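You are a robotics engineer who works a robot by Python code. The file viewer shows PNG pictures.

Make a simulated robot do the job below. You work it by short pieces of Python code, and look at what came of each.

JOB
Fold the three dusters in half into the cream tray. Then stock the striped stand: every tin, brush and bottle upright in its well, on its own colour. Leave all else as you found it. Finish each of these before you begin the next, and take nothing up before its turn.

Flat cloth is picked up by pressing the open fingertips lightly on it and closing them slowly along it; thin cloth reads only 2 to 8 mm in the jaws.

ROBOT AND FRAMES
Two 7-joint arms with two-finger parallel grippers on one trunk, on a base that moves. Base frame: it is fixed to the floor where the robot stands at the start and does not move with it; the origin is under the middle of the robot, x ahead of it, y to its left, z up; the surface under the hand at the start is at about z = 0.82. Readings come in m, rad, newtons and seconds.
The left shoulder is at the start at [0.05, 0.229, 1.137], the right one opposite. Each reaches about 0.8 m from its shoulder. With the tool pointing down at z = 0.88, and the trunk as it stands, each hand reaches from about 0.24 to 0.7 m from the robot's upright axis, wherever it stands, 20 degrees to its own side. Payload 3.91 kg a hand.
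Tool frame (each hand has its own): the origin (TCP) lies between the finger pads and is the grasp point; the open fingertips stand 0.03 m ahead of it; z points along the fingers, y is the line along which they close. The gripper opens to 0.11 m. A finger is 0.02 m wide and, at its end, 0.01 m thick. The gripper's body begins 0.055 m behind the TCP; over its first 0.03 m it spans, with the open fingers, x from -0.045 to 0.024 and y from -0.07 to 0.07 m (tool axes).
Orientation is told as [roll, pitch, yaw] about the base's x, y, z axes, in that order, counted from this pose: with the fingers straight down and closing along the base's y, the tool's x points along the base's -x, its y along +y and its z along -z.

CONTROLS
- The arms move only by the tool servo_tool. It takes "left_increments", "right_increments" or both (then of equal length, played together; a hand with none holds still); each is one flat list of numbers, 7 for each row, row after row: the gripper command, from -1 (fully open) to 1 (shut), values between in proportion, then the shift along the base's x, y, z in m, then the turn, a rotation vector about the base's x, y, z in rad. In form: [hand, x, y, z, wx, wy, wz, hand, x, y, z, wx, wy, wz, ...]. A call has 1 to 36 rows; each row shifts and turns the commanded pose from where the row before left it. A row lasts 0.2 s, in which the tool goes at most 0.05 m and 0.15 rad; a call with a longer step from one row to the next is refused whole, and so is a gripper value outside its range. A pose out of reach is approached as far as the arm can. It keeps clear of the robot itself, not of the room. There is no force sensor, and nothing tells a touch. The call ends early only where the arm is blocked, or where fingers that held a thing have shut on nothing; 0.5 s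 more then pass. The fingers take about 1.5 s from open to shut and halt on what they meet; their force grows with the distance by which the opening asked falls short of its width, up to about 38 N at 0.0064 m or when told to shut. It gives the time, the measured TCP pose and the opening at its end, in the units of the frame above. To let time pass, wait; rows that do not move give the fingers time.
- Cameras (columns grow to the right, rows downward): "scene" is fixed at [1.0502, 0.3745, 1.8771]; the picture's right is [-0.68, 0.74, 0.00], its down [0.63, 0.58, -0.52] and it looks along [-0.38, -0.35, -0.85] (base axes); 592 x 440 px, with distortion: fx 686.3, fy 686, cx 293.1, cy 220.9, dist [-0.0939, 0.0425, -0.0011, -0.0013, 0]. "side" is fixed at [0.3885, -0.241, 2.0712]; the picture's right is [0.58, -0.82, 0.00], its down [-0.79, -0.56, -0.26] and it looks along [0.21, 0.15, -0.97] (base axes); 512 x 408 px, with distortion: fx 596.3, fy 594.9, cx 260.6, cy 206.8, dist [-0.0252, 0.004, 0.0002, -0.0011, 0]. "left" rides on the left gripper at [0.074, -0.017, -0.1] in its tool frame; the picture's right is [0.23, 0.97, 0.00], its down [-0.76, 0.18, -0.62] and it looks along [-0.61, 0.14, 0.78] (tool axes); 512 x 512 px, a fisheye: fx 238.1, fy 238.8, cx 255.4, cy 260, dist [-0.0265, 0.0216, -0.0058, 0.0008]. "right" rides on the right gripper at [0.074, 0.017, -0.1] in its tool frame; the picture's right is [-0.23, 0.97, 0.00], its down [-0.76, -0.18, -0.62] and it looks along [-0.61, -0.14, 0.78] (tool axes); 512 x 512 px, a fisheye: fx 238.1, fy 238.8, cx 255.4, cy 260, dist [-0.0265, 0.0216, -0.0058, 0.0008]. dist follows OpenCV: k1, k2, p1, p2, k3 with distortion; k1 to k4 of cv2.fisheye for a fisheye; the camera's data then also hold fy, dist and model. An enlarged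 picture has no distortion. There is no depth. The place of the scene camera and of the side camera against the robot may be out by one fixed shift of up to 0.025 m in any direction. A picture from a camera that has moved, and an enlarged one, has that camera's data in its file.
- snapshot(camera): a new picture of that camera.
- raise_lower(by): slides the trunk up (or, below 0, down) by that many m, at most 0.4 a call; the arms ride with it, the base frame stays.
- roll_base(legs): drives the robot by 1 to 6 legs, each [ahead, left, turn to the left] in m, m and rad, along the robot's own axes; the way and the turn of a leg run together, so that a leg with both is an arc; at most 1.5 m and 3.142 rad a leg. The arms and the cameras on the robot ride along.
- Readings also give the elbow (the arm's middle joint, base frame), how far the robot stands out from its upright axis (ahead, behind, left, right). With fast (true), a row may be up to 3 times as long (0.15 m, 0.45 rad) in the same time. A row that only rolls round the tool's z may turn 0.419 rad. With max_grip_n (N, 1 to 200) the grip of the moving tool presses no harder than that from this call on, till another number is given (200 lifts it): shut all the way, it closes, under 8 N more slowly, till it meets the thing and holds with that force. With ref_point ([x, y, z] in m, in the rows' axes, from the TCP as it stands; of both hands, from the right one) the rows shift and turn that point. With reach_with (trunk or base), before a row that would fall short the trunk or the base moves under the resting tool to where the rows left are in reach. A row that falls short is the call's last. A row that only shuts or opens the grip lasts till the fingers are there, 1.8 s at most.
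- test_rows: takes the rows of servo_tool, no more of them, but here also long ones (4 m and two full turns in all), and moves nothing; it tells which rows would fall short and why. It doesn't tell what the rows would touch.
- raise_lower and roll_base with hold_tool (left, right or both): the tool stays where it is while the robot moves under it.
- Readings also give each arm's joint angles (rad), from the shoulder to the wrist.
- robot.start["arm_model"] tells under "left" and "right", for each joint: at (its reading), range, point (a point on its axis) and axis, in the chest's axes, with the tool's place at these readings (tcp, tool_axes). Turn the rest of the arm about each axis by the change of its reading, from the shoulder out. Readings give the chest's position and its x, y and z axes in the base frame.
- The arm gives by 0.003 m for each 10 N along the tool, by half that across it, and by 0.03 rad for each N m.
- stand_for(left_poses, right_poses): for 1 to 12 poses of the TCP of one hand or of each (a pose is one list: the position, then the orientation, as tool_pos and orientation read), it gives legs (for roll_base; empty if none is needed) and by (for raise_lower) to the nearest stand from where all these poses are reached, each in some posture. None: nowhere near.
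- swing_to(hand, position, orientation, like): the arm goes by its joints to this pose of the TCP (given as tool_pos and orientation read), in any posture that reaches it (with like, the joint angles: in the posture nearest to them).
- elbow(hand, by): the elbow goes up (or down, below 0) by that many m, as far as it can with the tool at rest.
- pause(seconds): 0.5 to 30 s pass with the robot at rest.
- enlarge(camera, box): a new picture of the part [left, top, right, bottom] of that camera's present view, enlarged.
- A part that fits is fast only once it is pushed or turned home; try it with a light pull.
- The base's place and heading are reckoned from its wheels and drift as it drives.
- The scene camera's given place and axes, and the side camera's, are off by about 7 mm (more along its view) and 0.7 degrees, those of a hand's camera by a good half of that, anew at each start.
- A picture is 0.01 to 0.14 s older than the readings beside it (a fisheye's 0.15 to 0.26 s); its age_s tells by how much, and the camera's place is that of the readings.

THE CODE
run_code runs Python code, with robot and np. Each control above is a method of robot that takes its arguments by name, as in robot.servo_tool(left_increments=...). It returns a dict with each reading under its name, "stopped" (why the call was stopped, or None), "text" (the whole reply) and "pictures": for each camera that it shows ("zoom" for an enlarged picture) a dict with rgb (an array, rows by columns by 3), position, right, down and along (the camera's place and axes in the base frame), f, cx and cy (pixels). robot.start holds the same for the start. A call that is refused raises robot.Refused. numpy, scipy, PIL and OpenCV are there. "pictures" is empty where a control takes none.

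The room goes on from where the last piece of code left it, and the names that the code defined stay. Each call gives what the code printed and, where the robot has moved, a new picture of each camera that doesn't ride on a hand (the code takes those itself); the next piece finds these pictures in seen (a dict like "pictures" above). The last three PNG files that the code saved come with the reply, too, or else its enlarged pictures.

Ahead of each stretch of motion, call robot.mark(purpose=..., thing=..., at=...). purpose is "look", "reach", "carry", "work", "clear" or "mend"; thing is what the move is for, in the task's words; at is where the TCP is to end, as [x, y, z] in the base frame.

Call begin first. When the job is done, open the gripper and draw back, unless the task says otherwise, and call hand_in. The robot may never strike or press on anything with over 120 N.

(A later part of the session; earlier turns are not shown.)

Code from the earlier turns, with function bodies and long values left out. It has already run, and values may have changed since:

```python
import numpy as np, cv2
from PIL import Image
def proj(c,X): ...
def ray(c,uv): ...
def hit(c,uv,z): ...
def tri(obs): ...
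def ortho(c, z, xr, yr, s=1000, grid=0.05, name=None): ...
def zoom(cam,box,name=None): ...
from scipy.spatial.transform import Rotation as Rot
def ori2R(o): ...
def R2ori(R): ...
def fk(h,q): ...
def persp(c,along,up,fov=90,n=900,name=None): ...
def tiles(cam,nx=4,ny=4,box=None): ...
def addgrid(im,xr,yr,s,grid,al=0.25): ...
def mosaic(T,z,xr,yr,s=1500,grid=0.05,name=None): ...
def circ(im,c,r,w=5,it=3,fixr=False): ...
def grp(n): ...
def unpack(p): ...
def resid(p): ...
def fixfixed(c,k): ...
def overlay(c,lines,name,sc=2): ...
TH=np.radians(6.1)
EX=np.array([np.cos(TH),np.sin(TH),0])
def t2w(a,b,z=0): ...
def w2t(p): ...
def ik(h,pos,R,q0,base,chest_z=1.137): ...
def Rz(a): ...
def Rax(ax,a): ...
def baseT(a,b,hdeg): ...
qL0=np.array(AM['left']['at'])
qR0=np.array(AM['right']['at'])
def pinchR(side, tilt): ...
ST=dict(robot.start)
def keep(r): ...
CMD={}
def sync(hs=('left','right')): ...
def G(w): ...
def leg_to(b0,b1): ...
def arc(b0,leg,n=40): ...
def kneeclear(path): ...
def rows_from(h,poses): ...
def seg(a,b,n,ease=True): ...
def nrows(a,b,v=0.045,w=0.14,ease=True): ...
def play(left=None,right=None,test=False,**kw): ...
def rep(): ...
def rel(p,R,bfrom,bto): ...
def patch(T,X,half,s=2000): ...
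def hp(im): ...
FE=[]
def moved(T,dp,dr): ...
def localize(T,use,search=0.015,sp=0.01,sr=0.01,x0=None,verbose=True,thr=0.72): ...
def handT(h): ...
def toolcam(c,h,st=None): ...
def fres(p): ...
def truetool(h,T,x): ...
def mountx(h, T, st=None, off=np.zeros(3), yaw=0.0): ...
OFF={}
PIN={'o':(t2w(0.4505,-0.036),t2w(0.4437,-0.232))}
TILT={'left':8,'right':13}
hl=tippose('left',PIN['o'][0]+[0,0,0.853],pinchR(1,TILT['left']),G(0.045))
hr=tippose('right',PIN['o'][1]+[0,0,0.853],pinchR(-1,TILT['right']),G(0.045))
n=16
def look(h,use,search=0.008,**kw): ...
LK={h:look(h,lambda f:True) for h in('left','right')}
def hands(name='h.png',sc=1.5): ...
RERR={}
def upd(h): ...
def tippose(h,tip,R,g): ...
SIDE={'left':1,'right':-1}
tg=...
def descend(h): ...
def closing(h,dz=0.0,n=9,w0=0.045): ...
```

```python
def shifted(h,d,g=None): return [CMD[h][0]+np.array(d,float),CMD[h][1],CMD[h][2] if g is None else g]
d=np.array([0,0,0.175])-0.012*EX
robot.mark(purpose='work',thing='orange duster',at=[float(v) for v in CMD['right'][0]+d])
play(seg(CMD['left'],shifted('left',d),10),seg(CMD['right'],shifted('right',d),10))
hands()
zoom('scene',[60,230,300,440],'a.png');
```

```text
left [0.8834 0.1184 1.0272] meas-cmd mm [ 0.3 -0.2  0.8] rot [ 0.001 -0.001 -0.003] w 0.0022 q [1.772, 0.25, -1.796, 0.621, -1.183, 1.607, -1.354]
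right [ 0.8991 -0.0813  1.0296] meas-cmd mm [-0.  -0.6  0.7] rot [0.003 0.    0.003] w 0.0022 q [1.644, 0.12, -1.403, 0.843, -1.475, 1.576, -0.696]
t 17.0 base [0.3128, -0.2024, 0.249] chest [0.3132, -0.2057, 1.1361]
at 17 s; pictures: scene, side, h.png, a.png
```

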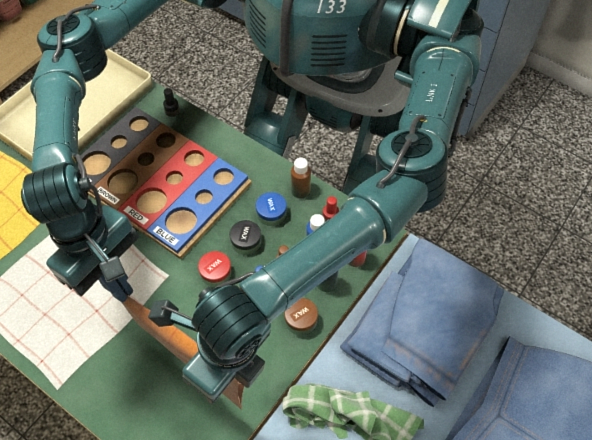

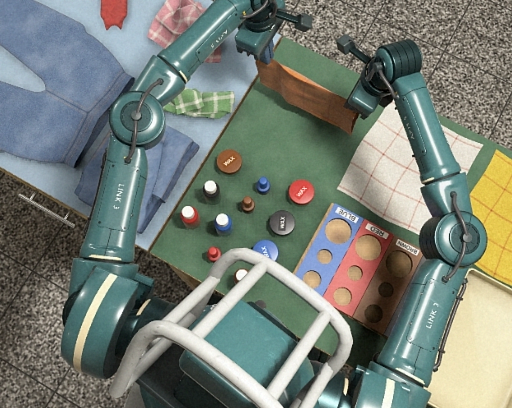

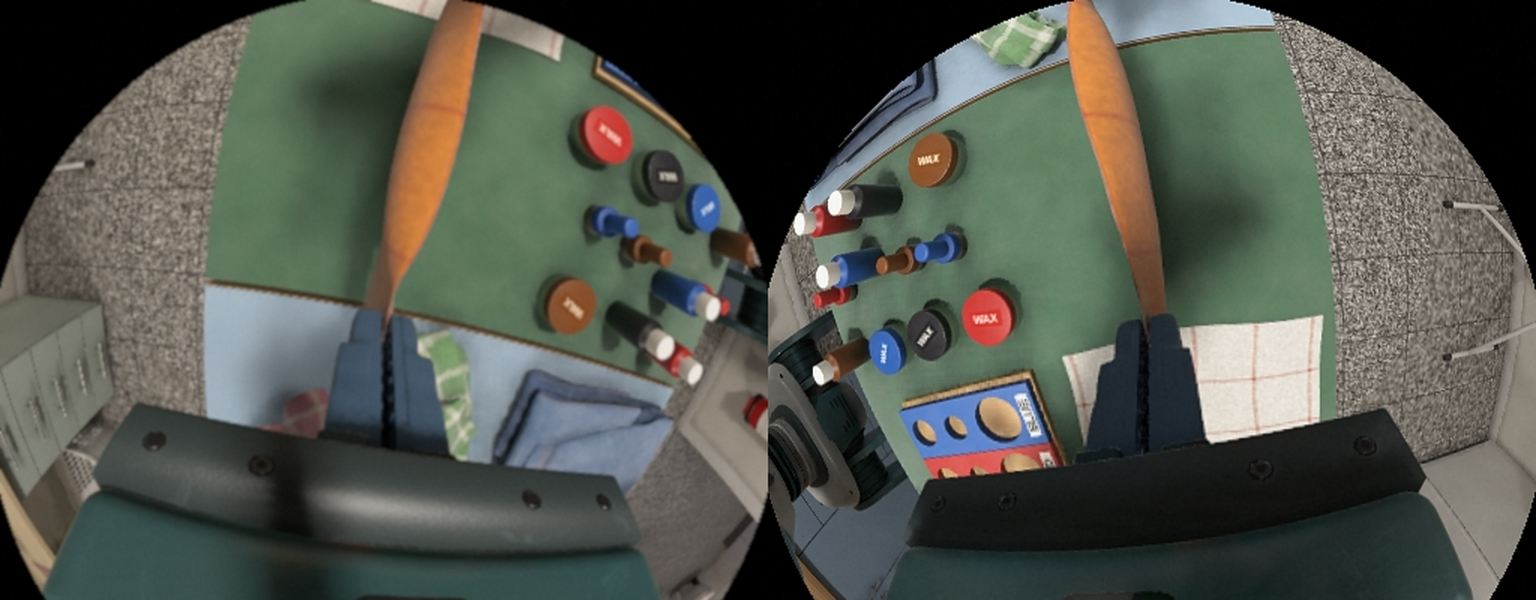

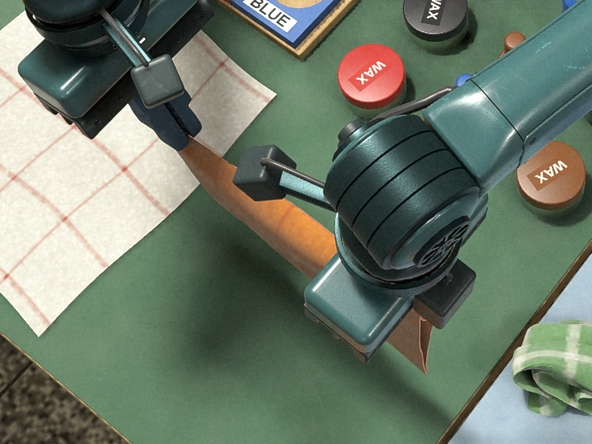

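```python
zs=fixfixed(zoom('side',[240,30,380,150],'a.png'),'sd')
zc=fixfixed(zoom('scene',[180,340,280,440],'b.png'),'sc')
def tips(): return {h:CMD[h][0]+0.03*CMD[h][1][:,2] for h in CMD}
tp_=tips(); print({h:w2t(v+OFF[h]).round(4) for h,v in tp_.items()})
B=np.array(ST['robot x, y, heading'])
BT=baseT(-0.29,-0.64,0)
Bm=baseT(-0.25,-0.36,4)
legs=[leg_to(B,BT)]; print(legs,kneeclear(arc(B,legs[0])[8:]),[w2t(b[:2]).round(3) for b in arc(B,legs[0],6)])
# lay poses through own IK
def layR(h,tilt): return Rax(EX,np.radians(tilt))@Rz(np.pi/2)@pinchR(SIDE[h],TILT[h])
print(layR('left',25)[:,2])
for lat,z,tl in((-0.56,1.0,0),(-0.63,0.935,20),(-0.735,0.83,25)):
    P_={}
    for h,a,q0 in(('left',0.153-0.096,[1.6,0.6,-1.8,1.8,-1.3,1.6,1]),('right',0.153+0.096,[1.5,0.4,-1.5,1,-1.5,1.5,-2.3])):
        R=layR(h,tl); q,e,e2=ik(h,t2w(a,lat,z)-0.03*R[:,2],R,np.array(q0),BT); P_[h]=fk(h,q)[2]; print(h,q.round(2),round(e,4),'elbow',P_[h][3].round(2),'wrist',P_[h][5].round(2))
```

```text
{'left': array([ 0.4367, -0.0379,  0.9993]), 'right': array([ 0.4315, -0.2298,  0.9997])}
[[-0.14980184935758545, -0.3423080398749337, -0.14253491562834592]] 0.0482214763139606 [array([-0.165, -0.288]), array([-0.186, -0.36 ]), array([-0.209, -0.431]), array([-0.234, -0.501]), array([-0.261, -0.571]), array([-0.29, -0.64])]
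[ 0.09391301  0.43092487 -0.89748766]
left [ 1.89  0.57 -1.59  2.19 -1.41  1.54  1.61] 0.0 elbow [0.31 0.38 0.08] wrist [0.32 0.08 0.08]
right [ 1.72 -0.4  -1.57  0.23 -1.35  1.85 -2.48] 0.0111 elbow [ 0.32 -0.09  0.04] wrist [0.58 0.07 0.08]
left [ 1.82  0.05 -1.77  1.86 -1.46  1.69  1.74] 0.0 elbow [0.35 0.23 0.07] wrist [ 0.32 -0.06  0.  ]
right [ 1.49  0.15 -1.39  0.93 -1.33  1.58 -2.4 ] 0.0 elbow [ 0.36 -0.26 -0.02] wrist [ 0.59 -0.06 -0.  ]
left [ 1.56 -0.38 -1.93  1.32 -1.58  1.67  1.67] 0.0 elbow [ 0.33  0.1  -0.01] wrist [ 0.32 -0.19 -0.11]
right [ 1.28  0.42 -1.4   1.02 -1.33  1.44 -2.65] 0.0 elbow [ 0.33 -0.34 -0.08] wrist [ 0.59 -0.19 -0.11]
at 18 s; pictures: a.png, b.png
```

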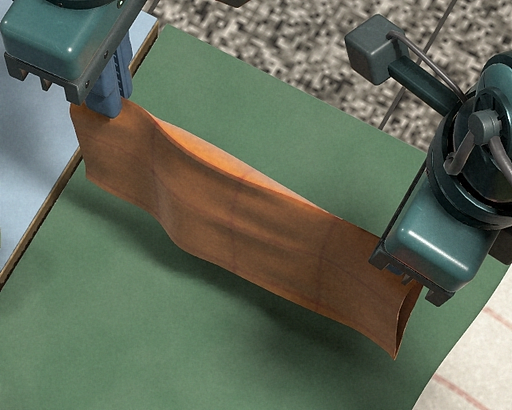

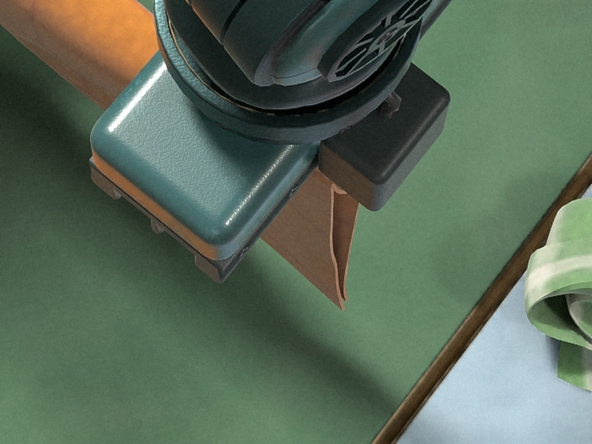

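```python
X,e=tri([(zs,(86,176)),(zc,(344,309))]); print('bottom left corner',w2t(X).round(4),e)
robot.mark(purpose='carry',thing='orange duster',at=[float(v) for v in t2w(0.249,-0.63,1.0)])
def drive(legs):
    b=np.array(ST['robot x, y, heading']); r=keep(robot.roll_base(legs=legs)); sync(); rep(); print('base table',w2t(ST['robot x, y, heading'][:2]).round(3),np.degrees(ST['robot x, y, heading'][2]-TH).round(1)); return r
drive(legs)
FE=[f for f in FE if f['n']!='o']
for h in LK: OFF[h]=np.array([0.003,-0.005,0.001])
LK={h:look(h,lambda f:True,search=0.02,sp=0.015) for h in('left','right')}
hands()
```

```text
bottom left corner [ 0.4404 -0.023   0.8777] [0.0006405924745220832, 0.0006405924745221325]
left [ 0.8434 -0.3289  1.0267] meas-cmd mm [0. 0. 0.] rot [0. 0. 0.] w 0.0022 q [1.773, 0.251, -1.796, 0.625, -1.183, 1.607, -1.351]
right [ 0.8298 -0.5289  1.029 ] meas-cmd mm [0. 0. 0.] rot [0. 0. 0.] w 0.0022 q [1.642, 0.12, -1.403, 0.843, -1.477, 1.574, -0.698]
t 21.3 base [0.231, -0.5674, 0.098] chest [0.2321, -0.5657, 1.1362]
base table [-0.285 -0.642] -0.5
n 34 med err mm 0.35 dp mm [-2.5 -7.7 -0.7] dr mrad [-6.1 -6.1 -5.5] sd [0.6 0.8 0.3 2.5 1.5 0.7]
left true-told mm [-0.6 -9.7  0.8] rot mrad [-7.8 -7.  -0.3] tip [ 0.3468 -0.4841  0.9978]
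n 28 med err mm 0.27 dp mm [ -0.9 -11.   -2.4] dr mrad [-3.6 -8.  -0.3] sd [0.8 0.8 0.5 2.5 1.7 0.9]
right true-told mm [  0.3 -11.8  -2.1] rot mrad [-4.  -9.8 -1.4] tip [ 0.3144 -0.6727  0.9977]
at 22 s; pictures: scene, side, h.png
```

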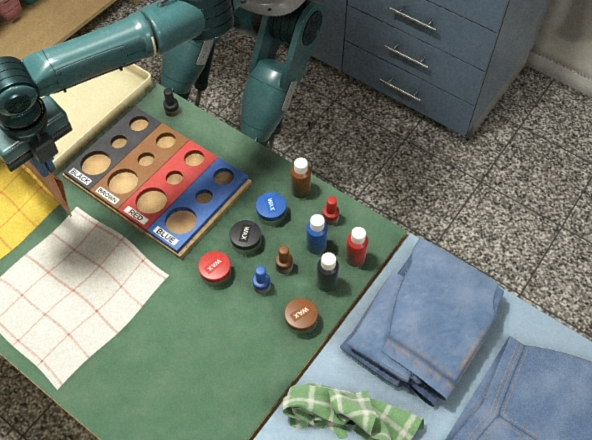

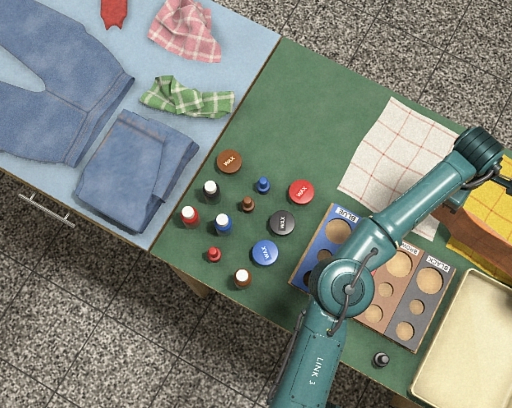

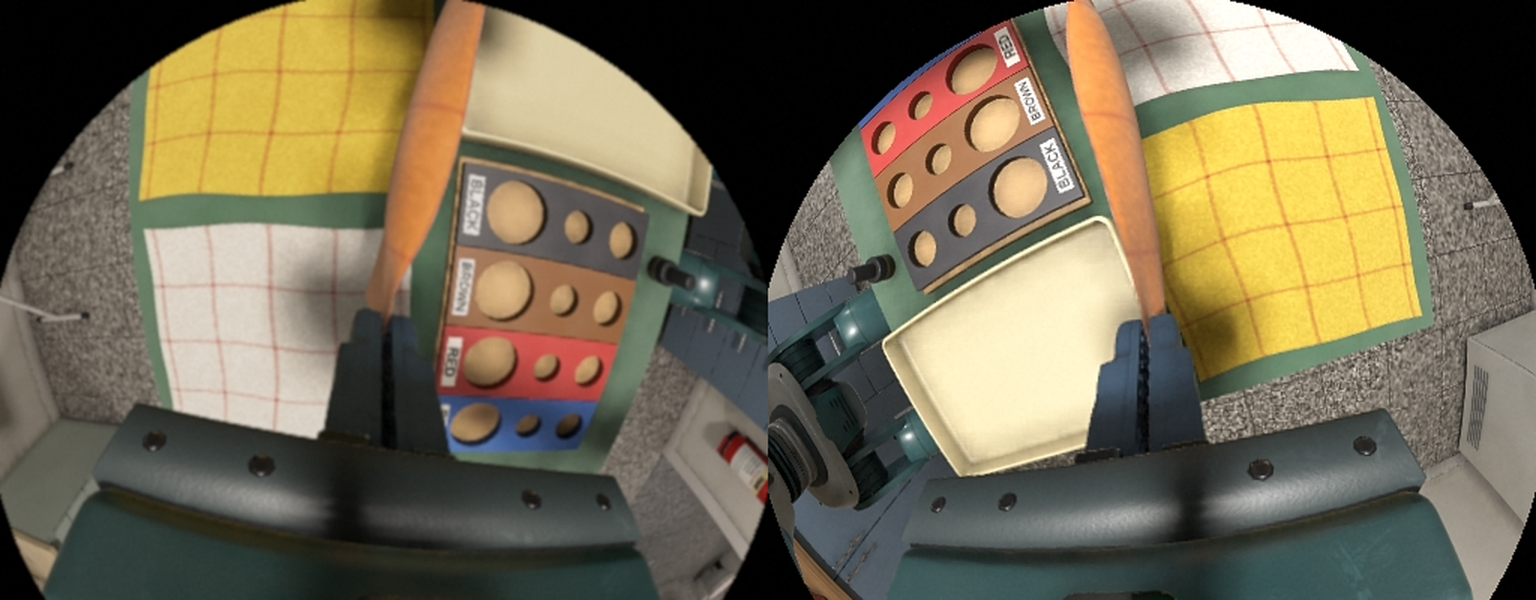

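```python
for h in LK: upd(h)
OFFP=(OFF['left']+OFF['right'])/2
mosaic(LK['right'][0],0.857,(0.48,0.86),(-0.72,-0.42),1500,name='a.png')
def pairstate():
    t=tips(); c=(t['left']+t['right'])/2; d=t['left']-t['right']; return c,np.arctan2(d[1],d[0]),d/np.linalg.norm(d)
def pairpath(keys):
    # keys: list of (centre, yaw change, tilt change about the pair line); rigid motion of both hands
    c0,a0,u=pairstate(); out={'left':[],'right':[]}
    for c,da,dt in keys:
        R=Rz(da)@Rax(-u,dt)
        for h in out: out[h].append([c+R@(CMD[h][0]-c0),R@CMD[h][1],CMD[h][2]])
    return out['left'],out['right']
def sm(s): s=np.clip(s,0,1); return 0.5-0.5*np.cos(np.pi*s)
def sm2(s): s=np.clip(s,0,1); return 0.5*s+0.5*sm(s)
def totray(lat,zend,tilt=12,n=20):
    c0,a0,u=pairstate(); c1=t2w(0.153,lat,zend)-OFFP; da=(TH+np.pi-a0)%(2*np.pi); keys=[]
    for i in range(1,n+1):
        s=i/n; c=c0+(c1-c0)*sm2(s/0.8); c[2]=c0[2]+(c1[2]-c0[2])*sm((s-0.6)/0.4)
        keys.append((c,da*sm2(s),np.radians(tilt)*sm2((s-0.2)/0.8)))
    return pairpath(keys)
a,b=totray(-0.628,0.985)
print(a[-1][1][:,2],b[-1][1][:,2],w2t(a[-1][0]),w2t(b[-1][0]))
play(a,b,test=True);
```

```text
[ 0.11112218  0.21562359 -0.97013315] [-0.25204912  0.15948945 -0.9544812 ] [ 0.05556638 -0.62340263  1.01335074] [ 0.25602648 -0.6228859   1.01574426]
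every row is in reach
at 22 s; pictures: scene, side, a.png
```

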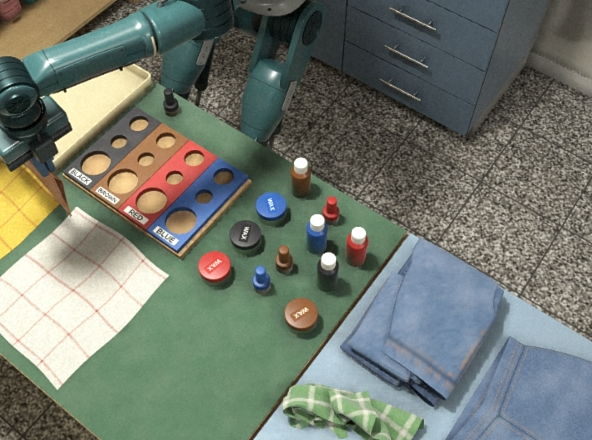

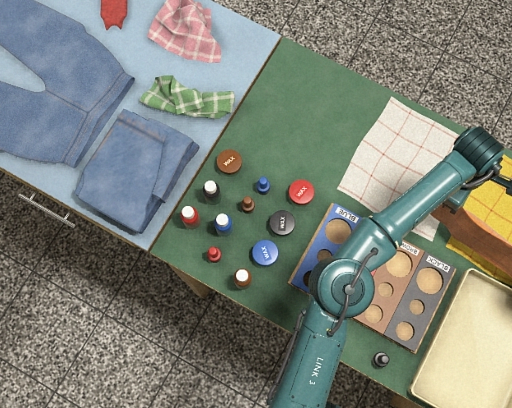

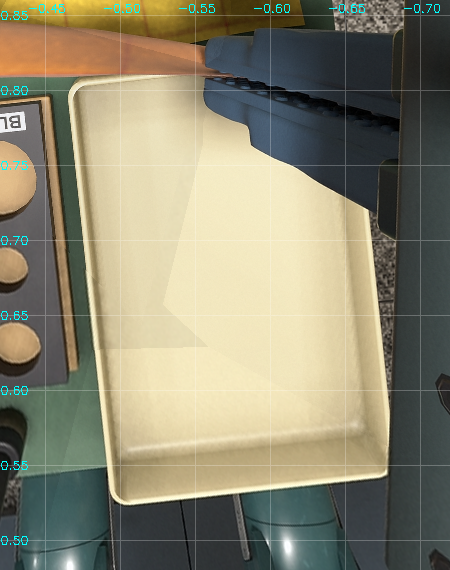

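```python
def slack(a,b,d):
    n=len(a)
    for i in range(n):
        u=a[i][0]-b[i][0]; u/=np.linalg.norm(u); k=d*min(1,(i+1)/4)
        a[i][0]=a[i][0]-u*k; b[i][0]=b[i][0]+u*k
    return a,b
a,b=slack(a,b,0.001)
robot.mark(purpose='carry',thing='orange duster',at=[float(v) for v in b[-1][0]])
play(a,b)
LK={h:look(h,lambda f:True,search=0.012) for h in('left','right')}
hands()
zc=fixfixed(zoom('scene',[0,20,200,200],'a.png'),'sc')
```

```text
left [ 0.5684 -0.5132  1.0136] meas-cmd mm [-0.4 -1.   0.2] rot [-0.002 -0.002  0.003] w 0.0022 q [2.192, 0.161, -1.92, 1.979, -1.183, 1.367, 1.66]
right [ 0.7658 -0.4909  1.0162] meas-cmd mm [-0.3 -0.3  0.5] rot [ 0.001 -0.002  0.002] w 0.0022 q [1.597, -0.007, -1.351, 0.787, -1.403, 1.772, -2.37]
t 26.1 base [0.2309, -0.5676, 0.097] chest [0.2317, -0.5662, 1.1356]
too few 0
left true-told mm [-0.6 -9.7  0.8] rot mrad [0. 0. 0.] tip [ 0.0585 -0.628   0.9853]
n 25 med err mm 0.21 dp mm [ -0.3 -10.7  -2.3] dr mrad [-1.1 -3.3 -1.3] sd [0.7 0.5 0.6 1.9 1.6 1. ]
right true-told mm [  0.7 -10.8  -2.1] rot mrad [-0.2 -3.9 -3.8] tip [ 0.2475 -0.6285  0.9854]
at 28 s; pictures: scene, side, h.png, a.png
```

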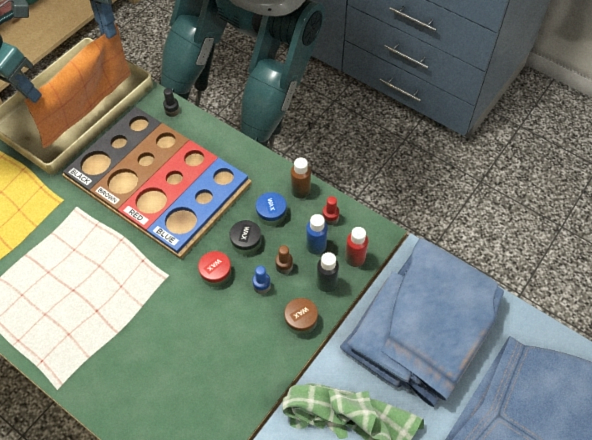

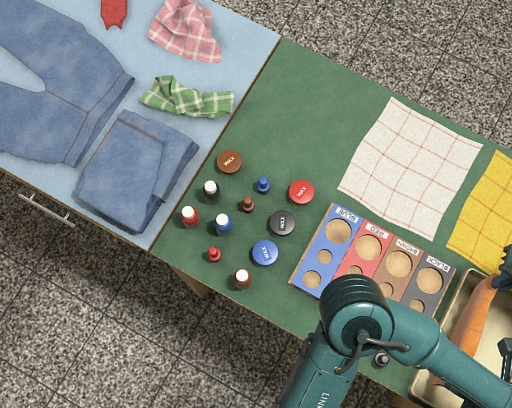

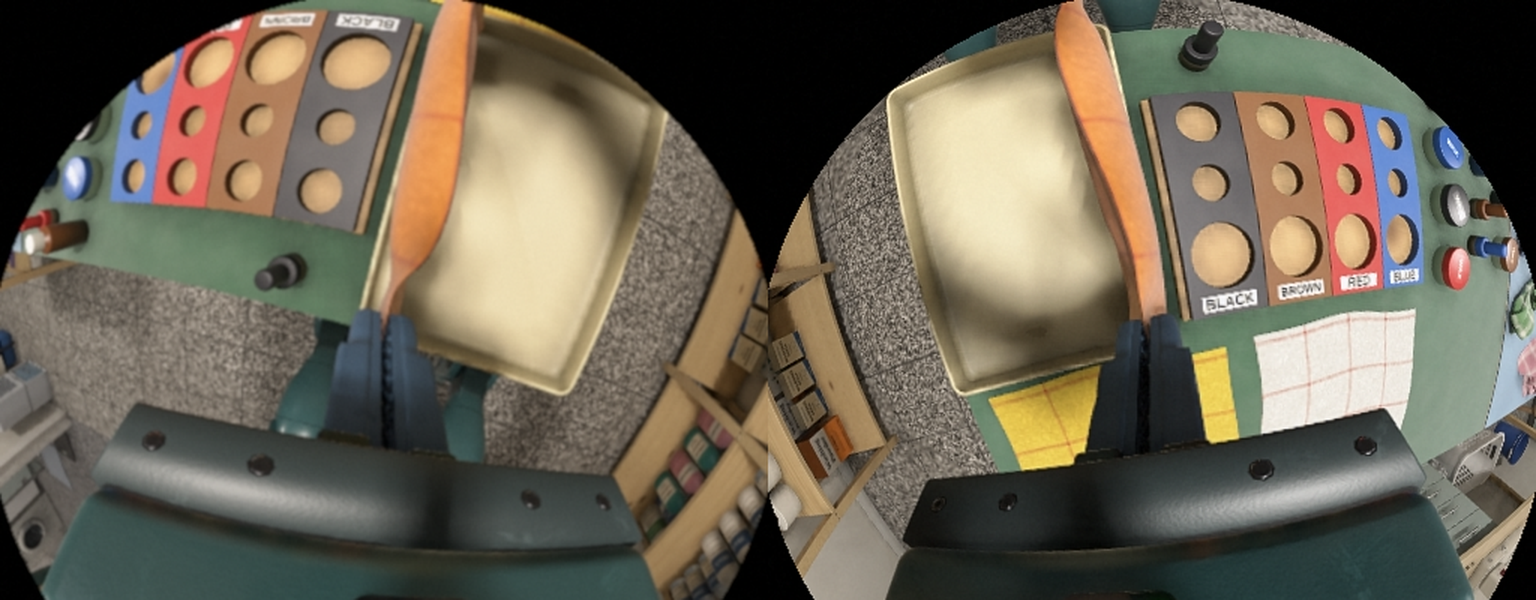

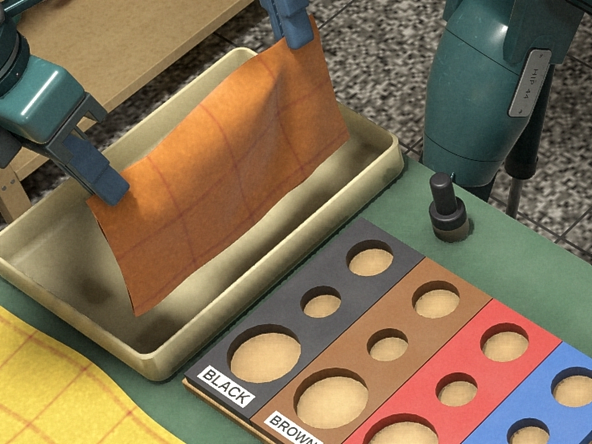

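```python
print(w2t(hit(zc,(136,315),0.864)).round(4),w2t(hit(zc,(350,140),0.864)).round(4), w2t(hit(zc,(110,205),0.985)).round(4),w2t(hit(zc,(297,48),0.985)).round(4))
OFFP=np.array([0.0005,-0.0105,-0.001])
def laypath(lat0,zf,L=0.122,hend=0.010,xc=0.153,p=1.25,n=12,extra=0.002,dtilt=3):
    c0,a0,u=pairstate(); keys=[]
    cs=t2w(xc,lat0-0.004,zf+L+0.002)-OFFP
    m=max(2,int(np.ceil(np.linalg.norm(cs-c0)/0.02)))
    for i in range(1,m+1): keys.append((c0+(cs-c0)*i/m,0,0))
    th=np.linspace(0,np.pi/2,400); U=0.004+(L+extra-0.004)*np.sin(th)**(2/p); H=hend+(L+0.002-hend)*np.abs(np.cos(th))**(2/p)
    S=np.r_[0,np.cumsum(np.hypot(np.diff(U),np.diff(H)))]; S/=S[-1]
    for i in range(1,n+1):
        s=i/n; s=0.6*s+0.4*np.sin(s*np.pi/2)
        keys.append((t2w(xc,lat0-np.interp(s,S,U),zf+np.interp(s,S,H))-OFFP,0,np.radians(dtilt)*s))
    return pairpath(keys)
a,b=laypath(-0.6235,0.826)
r=play(a,b,test=True)
if 'every row' in r['text']:
    robot.mark(purpose='work',thing='orange duster',at=[float(v) for v in b[-1][0]])
    play(a,b); hands(); zc=fixfixed(zoom('scene',[0,20,200,200],'a.png'),'sc')
```

```text
[ 0.2722 -0.6337  0.864 ] [ 0.0409 -0.6282  0.864 ] [ 0.2582 -0.6209  0.985 ] [ 0.0662 -0.6257  0.985 ]
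every row is in reach
left [ 0.5809 -0.6336  0.8651] meas-cmd mm [-0.1 -0.9  0.8] rot [0.001 0.002 0.   ] w 0.0022 q [1.765, -0.309, -2.021, 1.511, -1.422, 1.36, 1.766]
right [ 0.7784 -0.612   0.867 ] meas-cmd mm [ 0.1 -0.9  0.3] rot [-0.004  0.    -0.002] w 0.0022 q [1.323, 0.349, -1.407, 1.045, -1.478, 1.562, -2.543]
t 34.1 base [0.2309, -0.5676, 0.097] chest [0.2317, -0.5664, 1.1361]
at 34 s; pictures: scene, side, h.png, a.png
```

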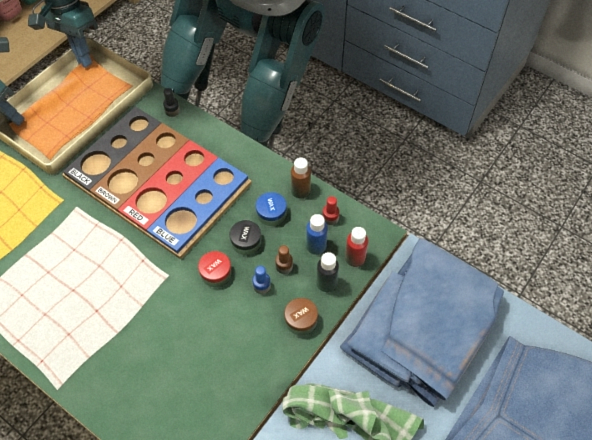

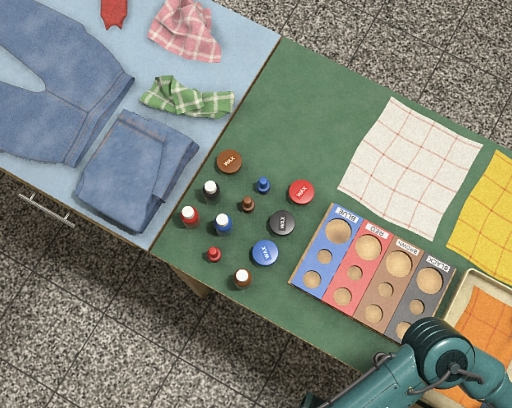

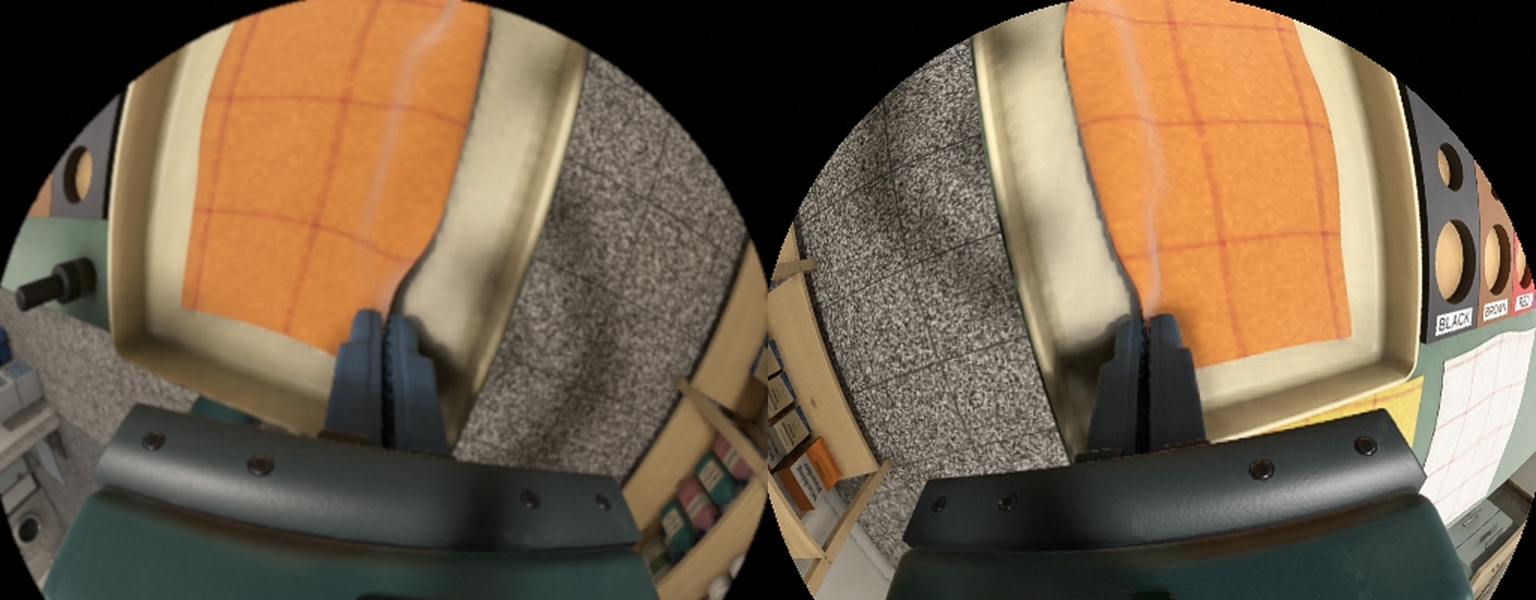

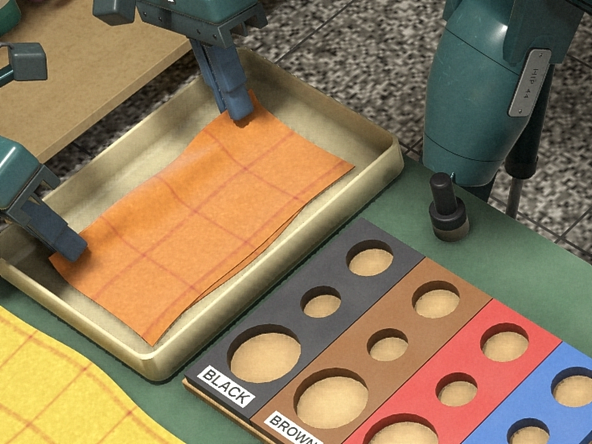

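```python
def pairmove(tl,tr,n,lift=0.0,start=None,delay=0.0):
    s0=start or CMD
    def frame(a,b):
        d=a[0]-b[0]; return (a[0]+b[0])/2,np.arctan2(d[1],d[0])
    c0,a0=frame(s0['left'],s0['right']); c1,a1=frame(tl,tr); da=(a1-a0+np.pi)%(2*np.pi)-np.pi
    out=[]
    for h,t in(('left',tl),('right',tr)):
        A=[Rz(-a0)@(s0[h][0]-c0),Rz(-a0)@s0[h][1],s0[h][2]]; Bq=[Rz(-a1)@(t[0]-c1),Rz(-a1)@t[1],t[2]]
        loc=seg(A,Bq,n); o=[]
        for i,(p,R,g) in enumerate(loc):
            s=(i+1)/n; a=a0+da*sm2(s); c=c0+(c1-c0)*sm2((s-delay)/(1-delay)); c[2]=c0[2]+(c1[2]-c0[2])*sm2(s)+lift*np.sin(np.pi*s)
            o.append([c+Rz(a)@p,Rz(a)@R,g])
        out.append(o)
    return out
PIN['w']=(t2w(0.449,-0.301),t2w(0.4432,-0.494)); PIN['y']=(t2w(0.4483,-0.565),t2w(0.4425,-0.757))
TILTS={'y':{'left':14,'right':8},'w':{'left':10,'right':10}}
STAND={'y':baseT(-0.165,-0.498,-6),'w':baseT(-0.158,-0.42,0)}
def prepose(k,z,Bnow):
    Bt=STAND[k].copy(); Bt[:2]-=OFFP[:2]; out=[]
    for i,h in enumerate(('left','right')):
        R=pinchR(SIDE[h],TILTS[k][h]); out.append(rel(PIN[k][i]+[0,0,z]-0.03*R[:,2]-OFFP,R,Bt,Bnow)+[G(0.045)])
    return out,Bt
def release_to(tl,tr,w=0.014,up=0.06,n=18):
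    s1={h:[CMD[h][0]+[0,0,0.001],CMD[h][1],G(w)] for h in CMD}; s2={h:[s1[h][0]+[0,0,up],s1[h][1],G(w+0.006)] for h in CMD}
    a,b=pairmove(tl,tr,n,lift=0.02,start=s2,delay=0.2)
    pre={h:[[CMD[h][0],CMD[h][1],G(w)],s1[h]]+seg(s1[h],s2[h],3,False) for h in CMD}
    return pre['left']+a,pre['right']+b
Bnow=np.array(ST['robot x, y, heading'])
(tl,tr),Bt=prepose('y',0.90,Bnow)
a,b=release_to(tl,tr)
print(w2t(tl[0]),w2t(tr[0]))
r=play(a,b,test=True)
for i,h in enumerate(('left','right')):
    R=pinchR(SIDE[h],TILTS['y'][h]); print(ik(h,PIN['y'][i]+[0,0,0.824]-0.03*R[:,2],R,(qL0,qR0)[i]+[0,0,0,0,0,0,1.5],STAND['y']))
if 'every row' in r['text']:
    robot.mark(purpose='clear',thing='orange duster',at=[float(v) for v in b[4][0]])
    play(a,b); hands(); zc=fixfixed(zoom('scene',[0,20,200,200],'a.png'),'sc')
```

```text
[ 0.33089893 -0.64376123  0.93010887] [ 0.34447386 -0.8468235   0.93070804]
every row is in reach
(array([ 1.43884098, -0.03241734, -1.72446283,  0.5579774 , -1.31646932,
        1.22685105, -0.92346875]), np.float64(2.0861518890813485e-07), np.float64(3.7162847536473294e-07))
(array([ 1.38825386,  0.30245973, -1.50129554,  0.63169352, -1.5480432 ,
        1.40905655, -1.36483173]), np.float64(2.0809763425392185e-07), np.float64(4.0903085013680775e-07))
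left [ 0.8434 -0.5034  0.93  ] meas-cmd mm [-0.3 -0.1 -0.1] rot [-0.002 -0.    -0.002] w 0.0436 q [1.573, 0.016, -1.691, 0.672, -1.292, 1.332, -0.845]
right [ 0.8786 -0.7046  0.9307] meas-cmd mm [-0.2 -0.9 -0. ] rot [-0.001 -0.    -0.003] w 0.045 q [1.487, 0.358, -1.419, 0.74, -1.581, 1.557, -1.295]
t 39.6 base [0.2309, -0.5676, 0.097] chest [0.2318, -0.5665, 1.1365]
at 40 s; pictures: scene, side, h.png, a.png
```

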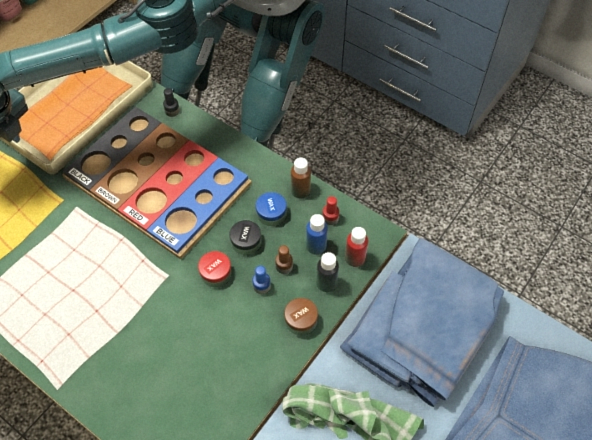

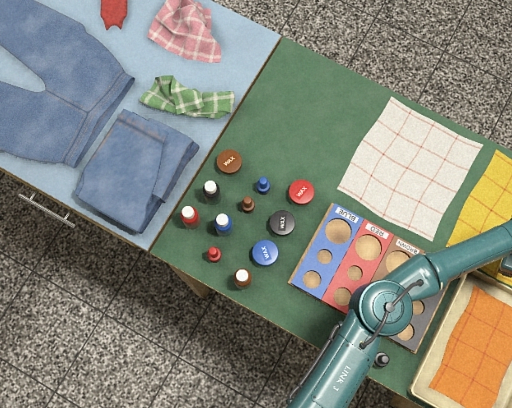

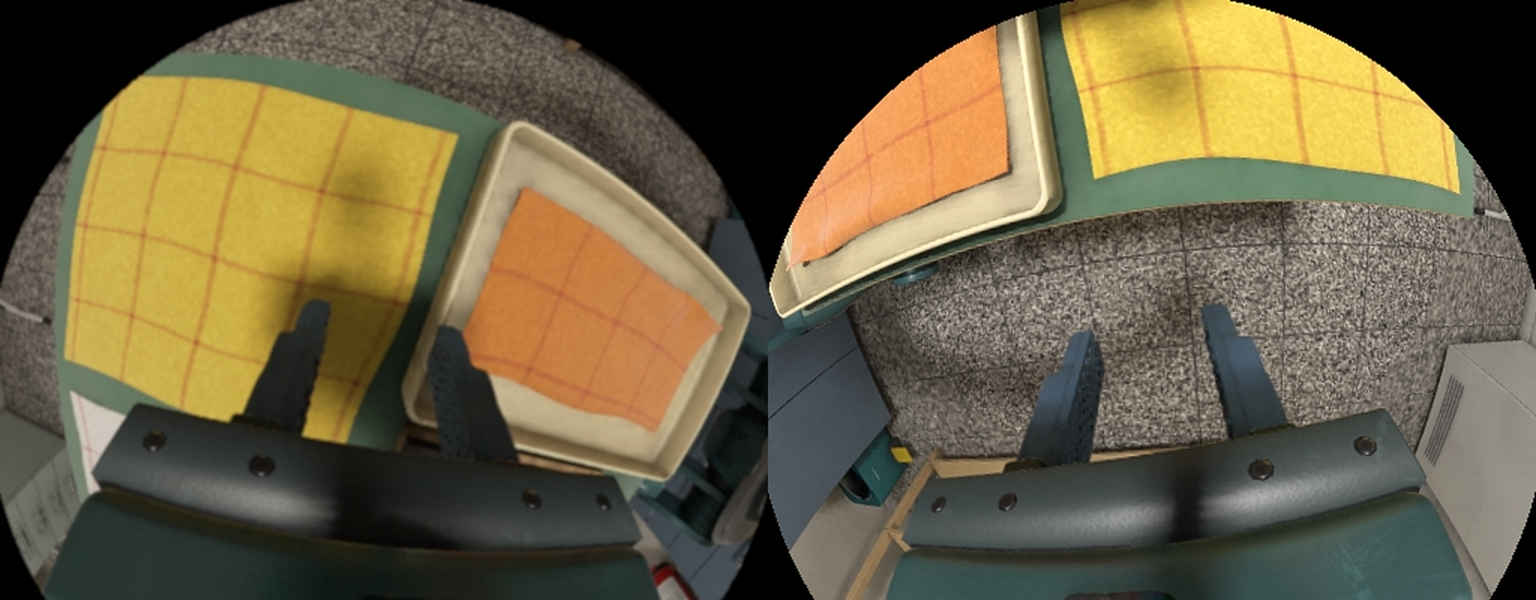

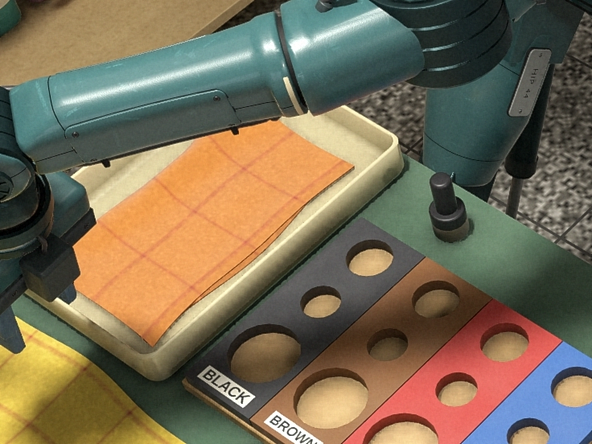

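```python
def approach(Bt,last=0.04):
    B=np.array(ST['robot x, y, heading']); Bm=np.r_[Bt[:2]-last*np.array([np.cos(Bt[2]),np.sin(Bt[2])]),Bt[2]]
    legs=[leg_to(B,Bm),[last,0,0]] if last else [leg_to(B,Bt)]
    o=np.r_[OFFP[:2],0]; print(legs,'clear',kneeclear(arc(B,legs[0])+o),kneeclear([Bt+o])); return legs
legs=approach(Bt,0.04)
robot.mark(purpose='reach',thing='yellow duster',at=[float(v) for v in PIN['y'][1]+[0,0,0.93]])
drive(legs)
for h in OFF: OFF[h]=OFFP.copy()
LK={h:look(h,lambda f:True,search=0.015,sp=0.015) for h in('left','right')}
a=mosaic(LK['left'][0],0.823,(0.8,1.12),(-0.66,-0.36),2000,grid=0); b=mosaic(LK['right'][0],0.823,(0.8,1.12),(-0.66,-0.36),2000,grid=0)
for im in(a,b):
    for p in PIN['y']: cv2.drawMarker(im,(int((-0.36-p[1])*2000),int((1.12-p[0])*2000)),(0,0,255),0,30,1)
Image.fromarray(np.hstack([a,b])).save('a.png')
```

```text
[[0.0719460061912017, 0.16372827125271402, -0.09525467074800568], [0.04, 0, 0]] clear 0.04295299333868551 0.028667285956476274
left [ 0.9487 -0.3963  0.9299] meas-cmd mm [0. 0. 0.] rot [0. 0. 0.] w 0.0436 q [1.573, 0.016, -1.693, 0.675, -1.292, 1.33, -0.841]
right [ 0.9651 -0.5991  0.9306] meas-cmd mm [0. 0. 0.] rot [0. 0. 0.] w 0.045 q [1.487, 0.358, -1.419, 0.742, -1.581, 1.557, -1.295]
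t 42.4 base [0.3314, -0.4002, 0.004] chest [0.3341, -0.4005, 1.1365]
base table [-0.168 -0.487] -5.9
n 17 med err mm 0.25 dp mm [-1.8 -5.7  1.1] dr mrad [-8.1 -6.3 -3.3] sd [0.5 1.  0.4 4.1 1.6 1. ]
left true-told mm [ 0.5 -7.6  2.6] rot mrad [-9.6 -7.4  2.9] tip [ 0.4465 -0.5637  0.9035]
n 7 med err mm 0.15 dp mm [-4.1 -9.4 -0.9] dr mrad [-2.5 -8.7 -0.6] sd [ 2.7  2.   1.2  8.  10.   4.6]
right true-told mm [-2.8 -9.7 -0.7] rot mrad [-3.9 -9.8 -2.4] tip [ 0.4379 -0.7572  0.9002]
at 42 s; pictures: scene, side, a.png
```

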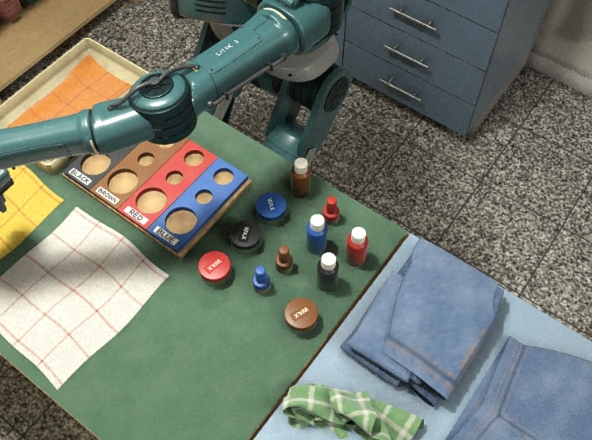

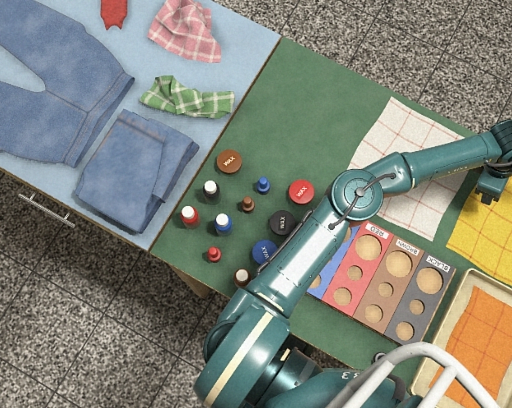

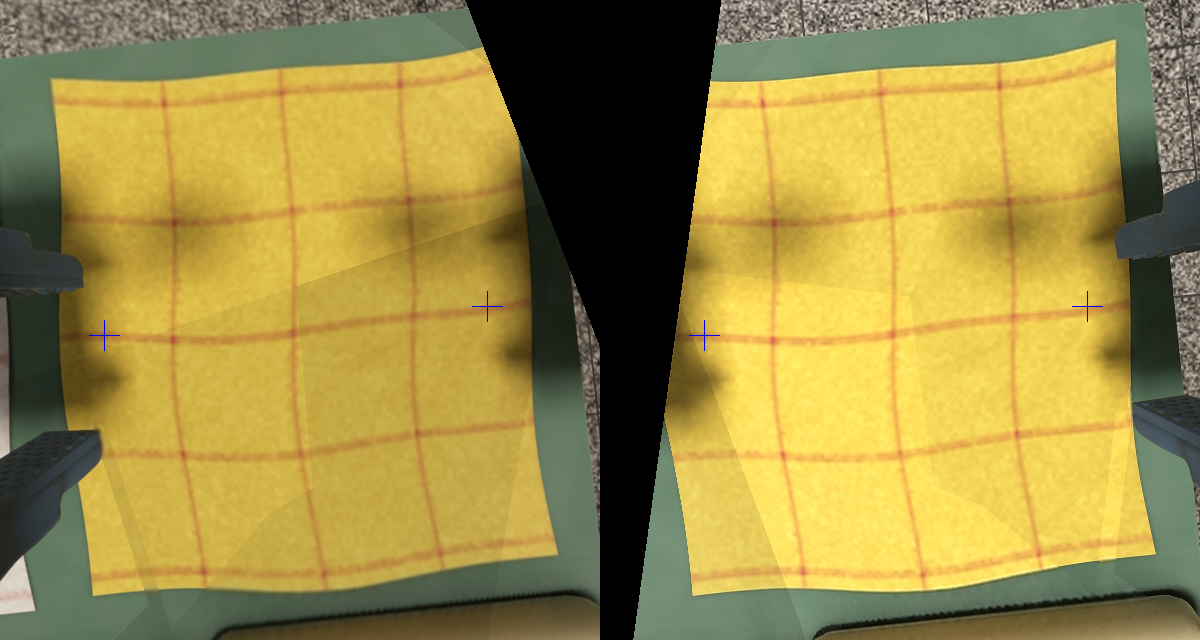

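```python
def touch(k,thing):
    global tg
    for h in LK: upd(h)
    tg={h:tippose(h,PIN[k][i]+[0,0,0.825+0.0096*np.sin(np.radians(TILTS[k][h]))-0.0025],pinchR(SIDE[h],TILTS[k][h]),G(0.045)) for i,h in enumerate(('left','right'))}
    def dsc(h):
        m=[tg[h][0]+[0,0,0.012],tg[h][1],tg[h][2]]
        return seg(CMD[h],m,3,False)+seg(m,tg[h],3,False)
    r=play(dsc('left'),dsc('right'),test=True)
    if 'every row' not in r['text']: return None
    robot.mark(purpose='reach',thing=thing,at=[float(v) for v in tg['right'][0]])
    play(dsc('left'),dsc('right'))
    return {h:ST[h+'_tool_pos'][2]-CMD[h][0][2] for h in CMD}
lag=touch('y','yellow duster'); print(lag)
if lag and min(lag.values())>0.001:
    robot.mark(purpose='work',thing='yellow duster',at=[float(v) for v in CMD['right'][0]])
    play(closing('left',lag['left']-0.0025),closing('right',lag['right']-0.0025))
hands()
```

```text
every row is in reach
left [ 0.9507 -0.3978  0.8542] meas-cmd mm [-0.1 -0.1  2.9] rot [ 0.    -0.001  0.004] w 0.0436 q [1.435, -0.072, -1.716, 0.494, -1.321, 1.25, -0.946]
right [ 0.9695 -0.5986  0.8564] meas-cmd mm [-0.5 -0.1  2.2] rot [ 0.003 -0.007 -0.006] w 0.0454 q [1.375, 0.283, -1.435, 0.585, -1.597, 1.433, -1.389]
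t 43.9 base [0.3316, -0.4001, 0.004] chest [0.3333, -0.4006, 1.1368]
{'left': np.float64(0.002905945956138245), 'right': np.float64(0.002183305208007802)}
left [ 0.9506 -0.3989  0.8542] meas-cmd mm [-0.2 -1.2  2.5] rot [ 0.004 -0.004 -0.001] w 0.0022 q [1.435, -0.077, -1.717, 0.489, -1.323, 1.251, -0.949]
right [ 0.9695 -0.598   0.8561] meas-cmd mm [-0.5  0.5  2.2] rot [ 0.001 -0.004 -0.001] w 0.0022 q [1.377, 0.274, -1.435, 0.569, -1.595, 1.438, -1.4]
t 47.7 base [0.3316, -0.4001, 0.004] chest [0.3332, -0.4006, 1.1366]
at 48 s; pictures: scene, side, h.png
```

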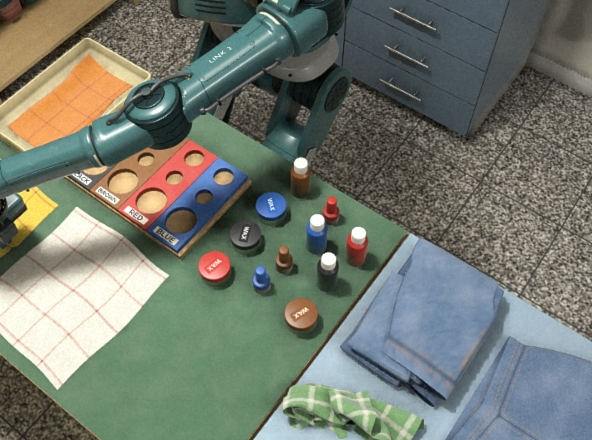

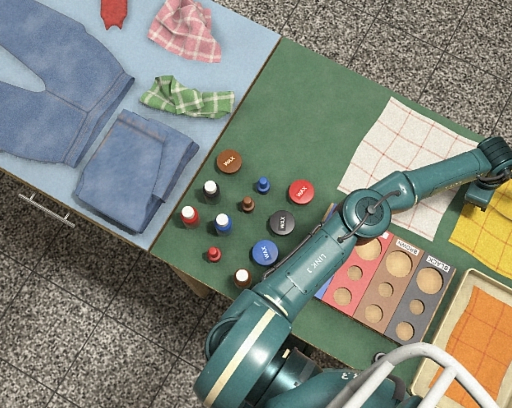

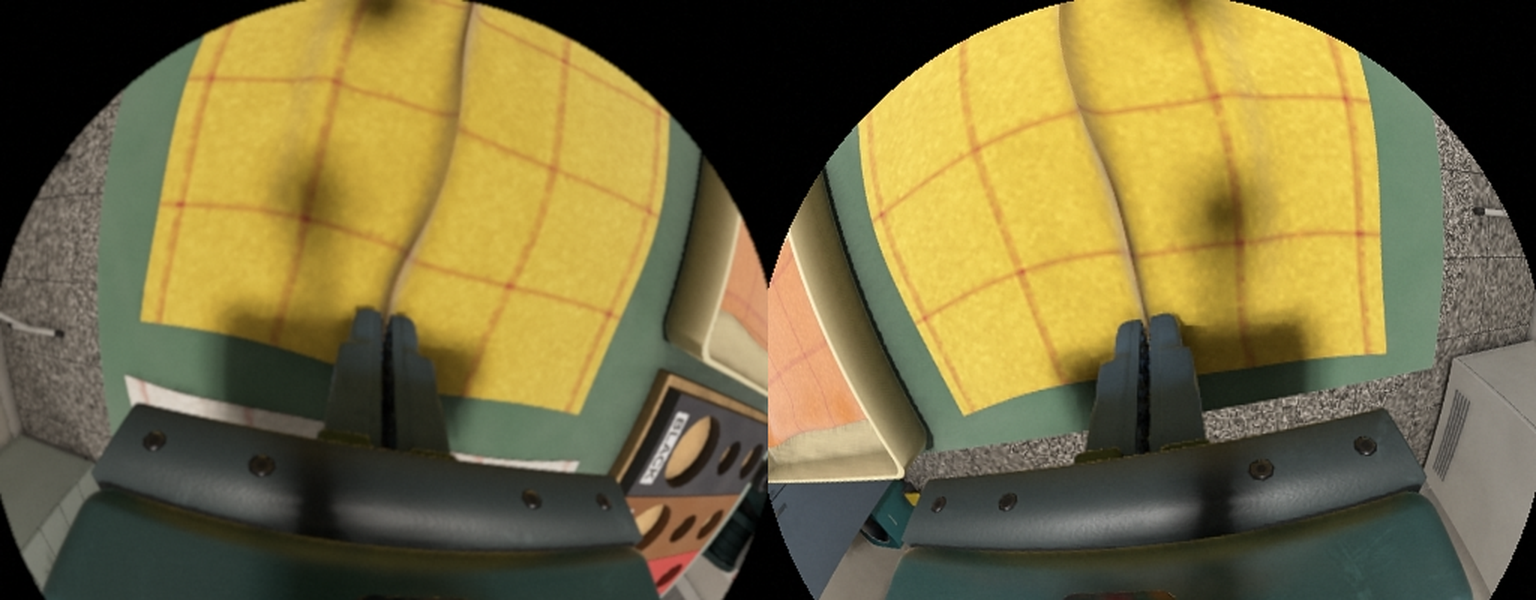

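```python
def lift(thing):
    d=np.array([0,0,0.175])-0.012*EX
    robot.mark(purpose='work',thing=thing,at=[float(v) for v in CMD['right'][0]+d])
    play(seg(CMD['left'],shifted('left',d),10),seg(CMD['right'],shifted('right',d),10))
    return ST['left_grip_width']>0.0012 and ST['right_grip_width']>0.0012 and not ST['stopped']
ok=lift('yellow duster'); hands('a.png')
B=np.array(ST['robot x, y, heading']); o=np.r_[OFFP[:2],0]
BT=baseT(-0.29,-0.63,0)
lg=leg_to(B,BT); print(lg,kneeclear(arc(B,lg)+o))
```

```text
left [ 0.9387 -0.3992  1.0277] meas-cmd mm [-0.2 -0.3  1. ] rot [ 0.007  0.001 -0.002] w 0.0022 q [1.73, 0.014, -1.63, 0.689, -1.258, 1.501, -0.794]
right [ 0.9581 -0.6001  1.0297] meas-cmd mm [ 0.1 -0.4  0.8] rot [ 0.001 -0.002 -0.   ] w 0.0022 q [1.646, 0.358, -1.388, 0.742, -1.538, 1.73, -1.271]
t 50.1 base [0.3316, -0.4001, 0.004] chest [0.3342, -0.401, 1.1367]
[-0.11518079734614291, -0.14938681972201723, 0.1024650843716541] 0.015861088391327025
at 50 s; pictures: scene, side, a.png
```

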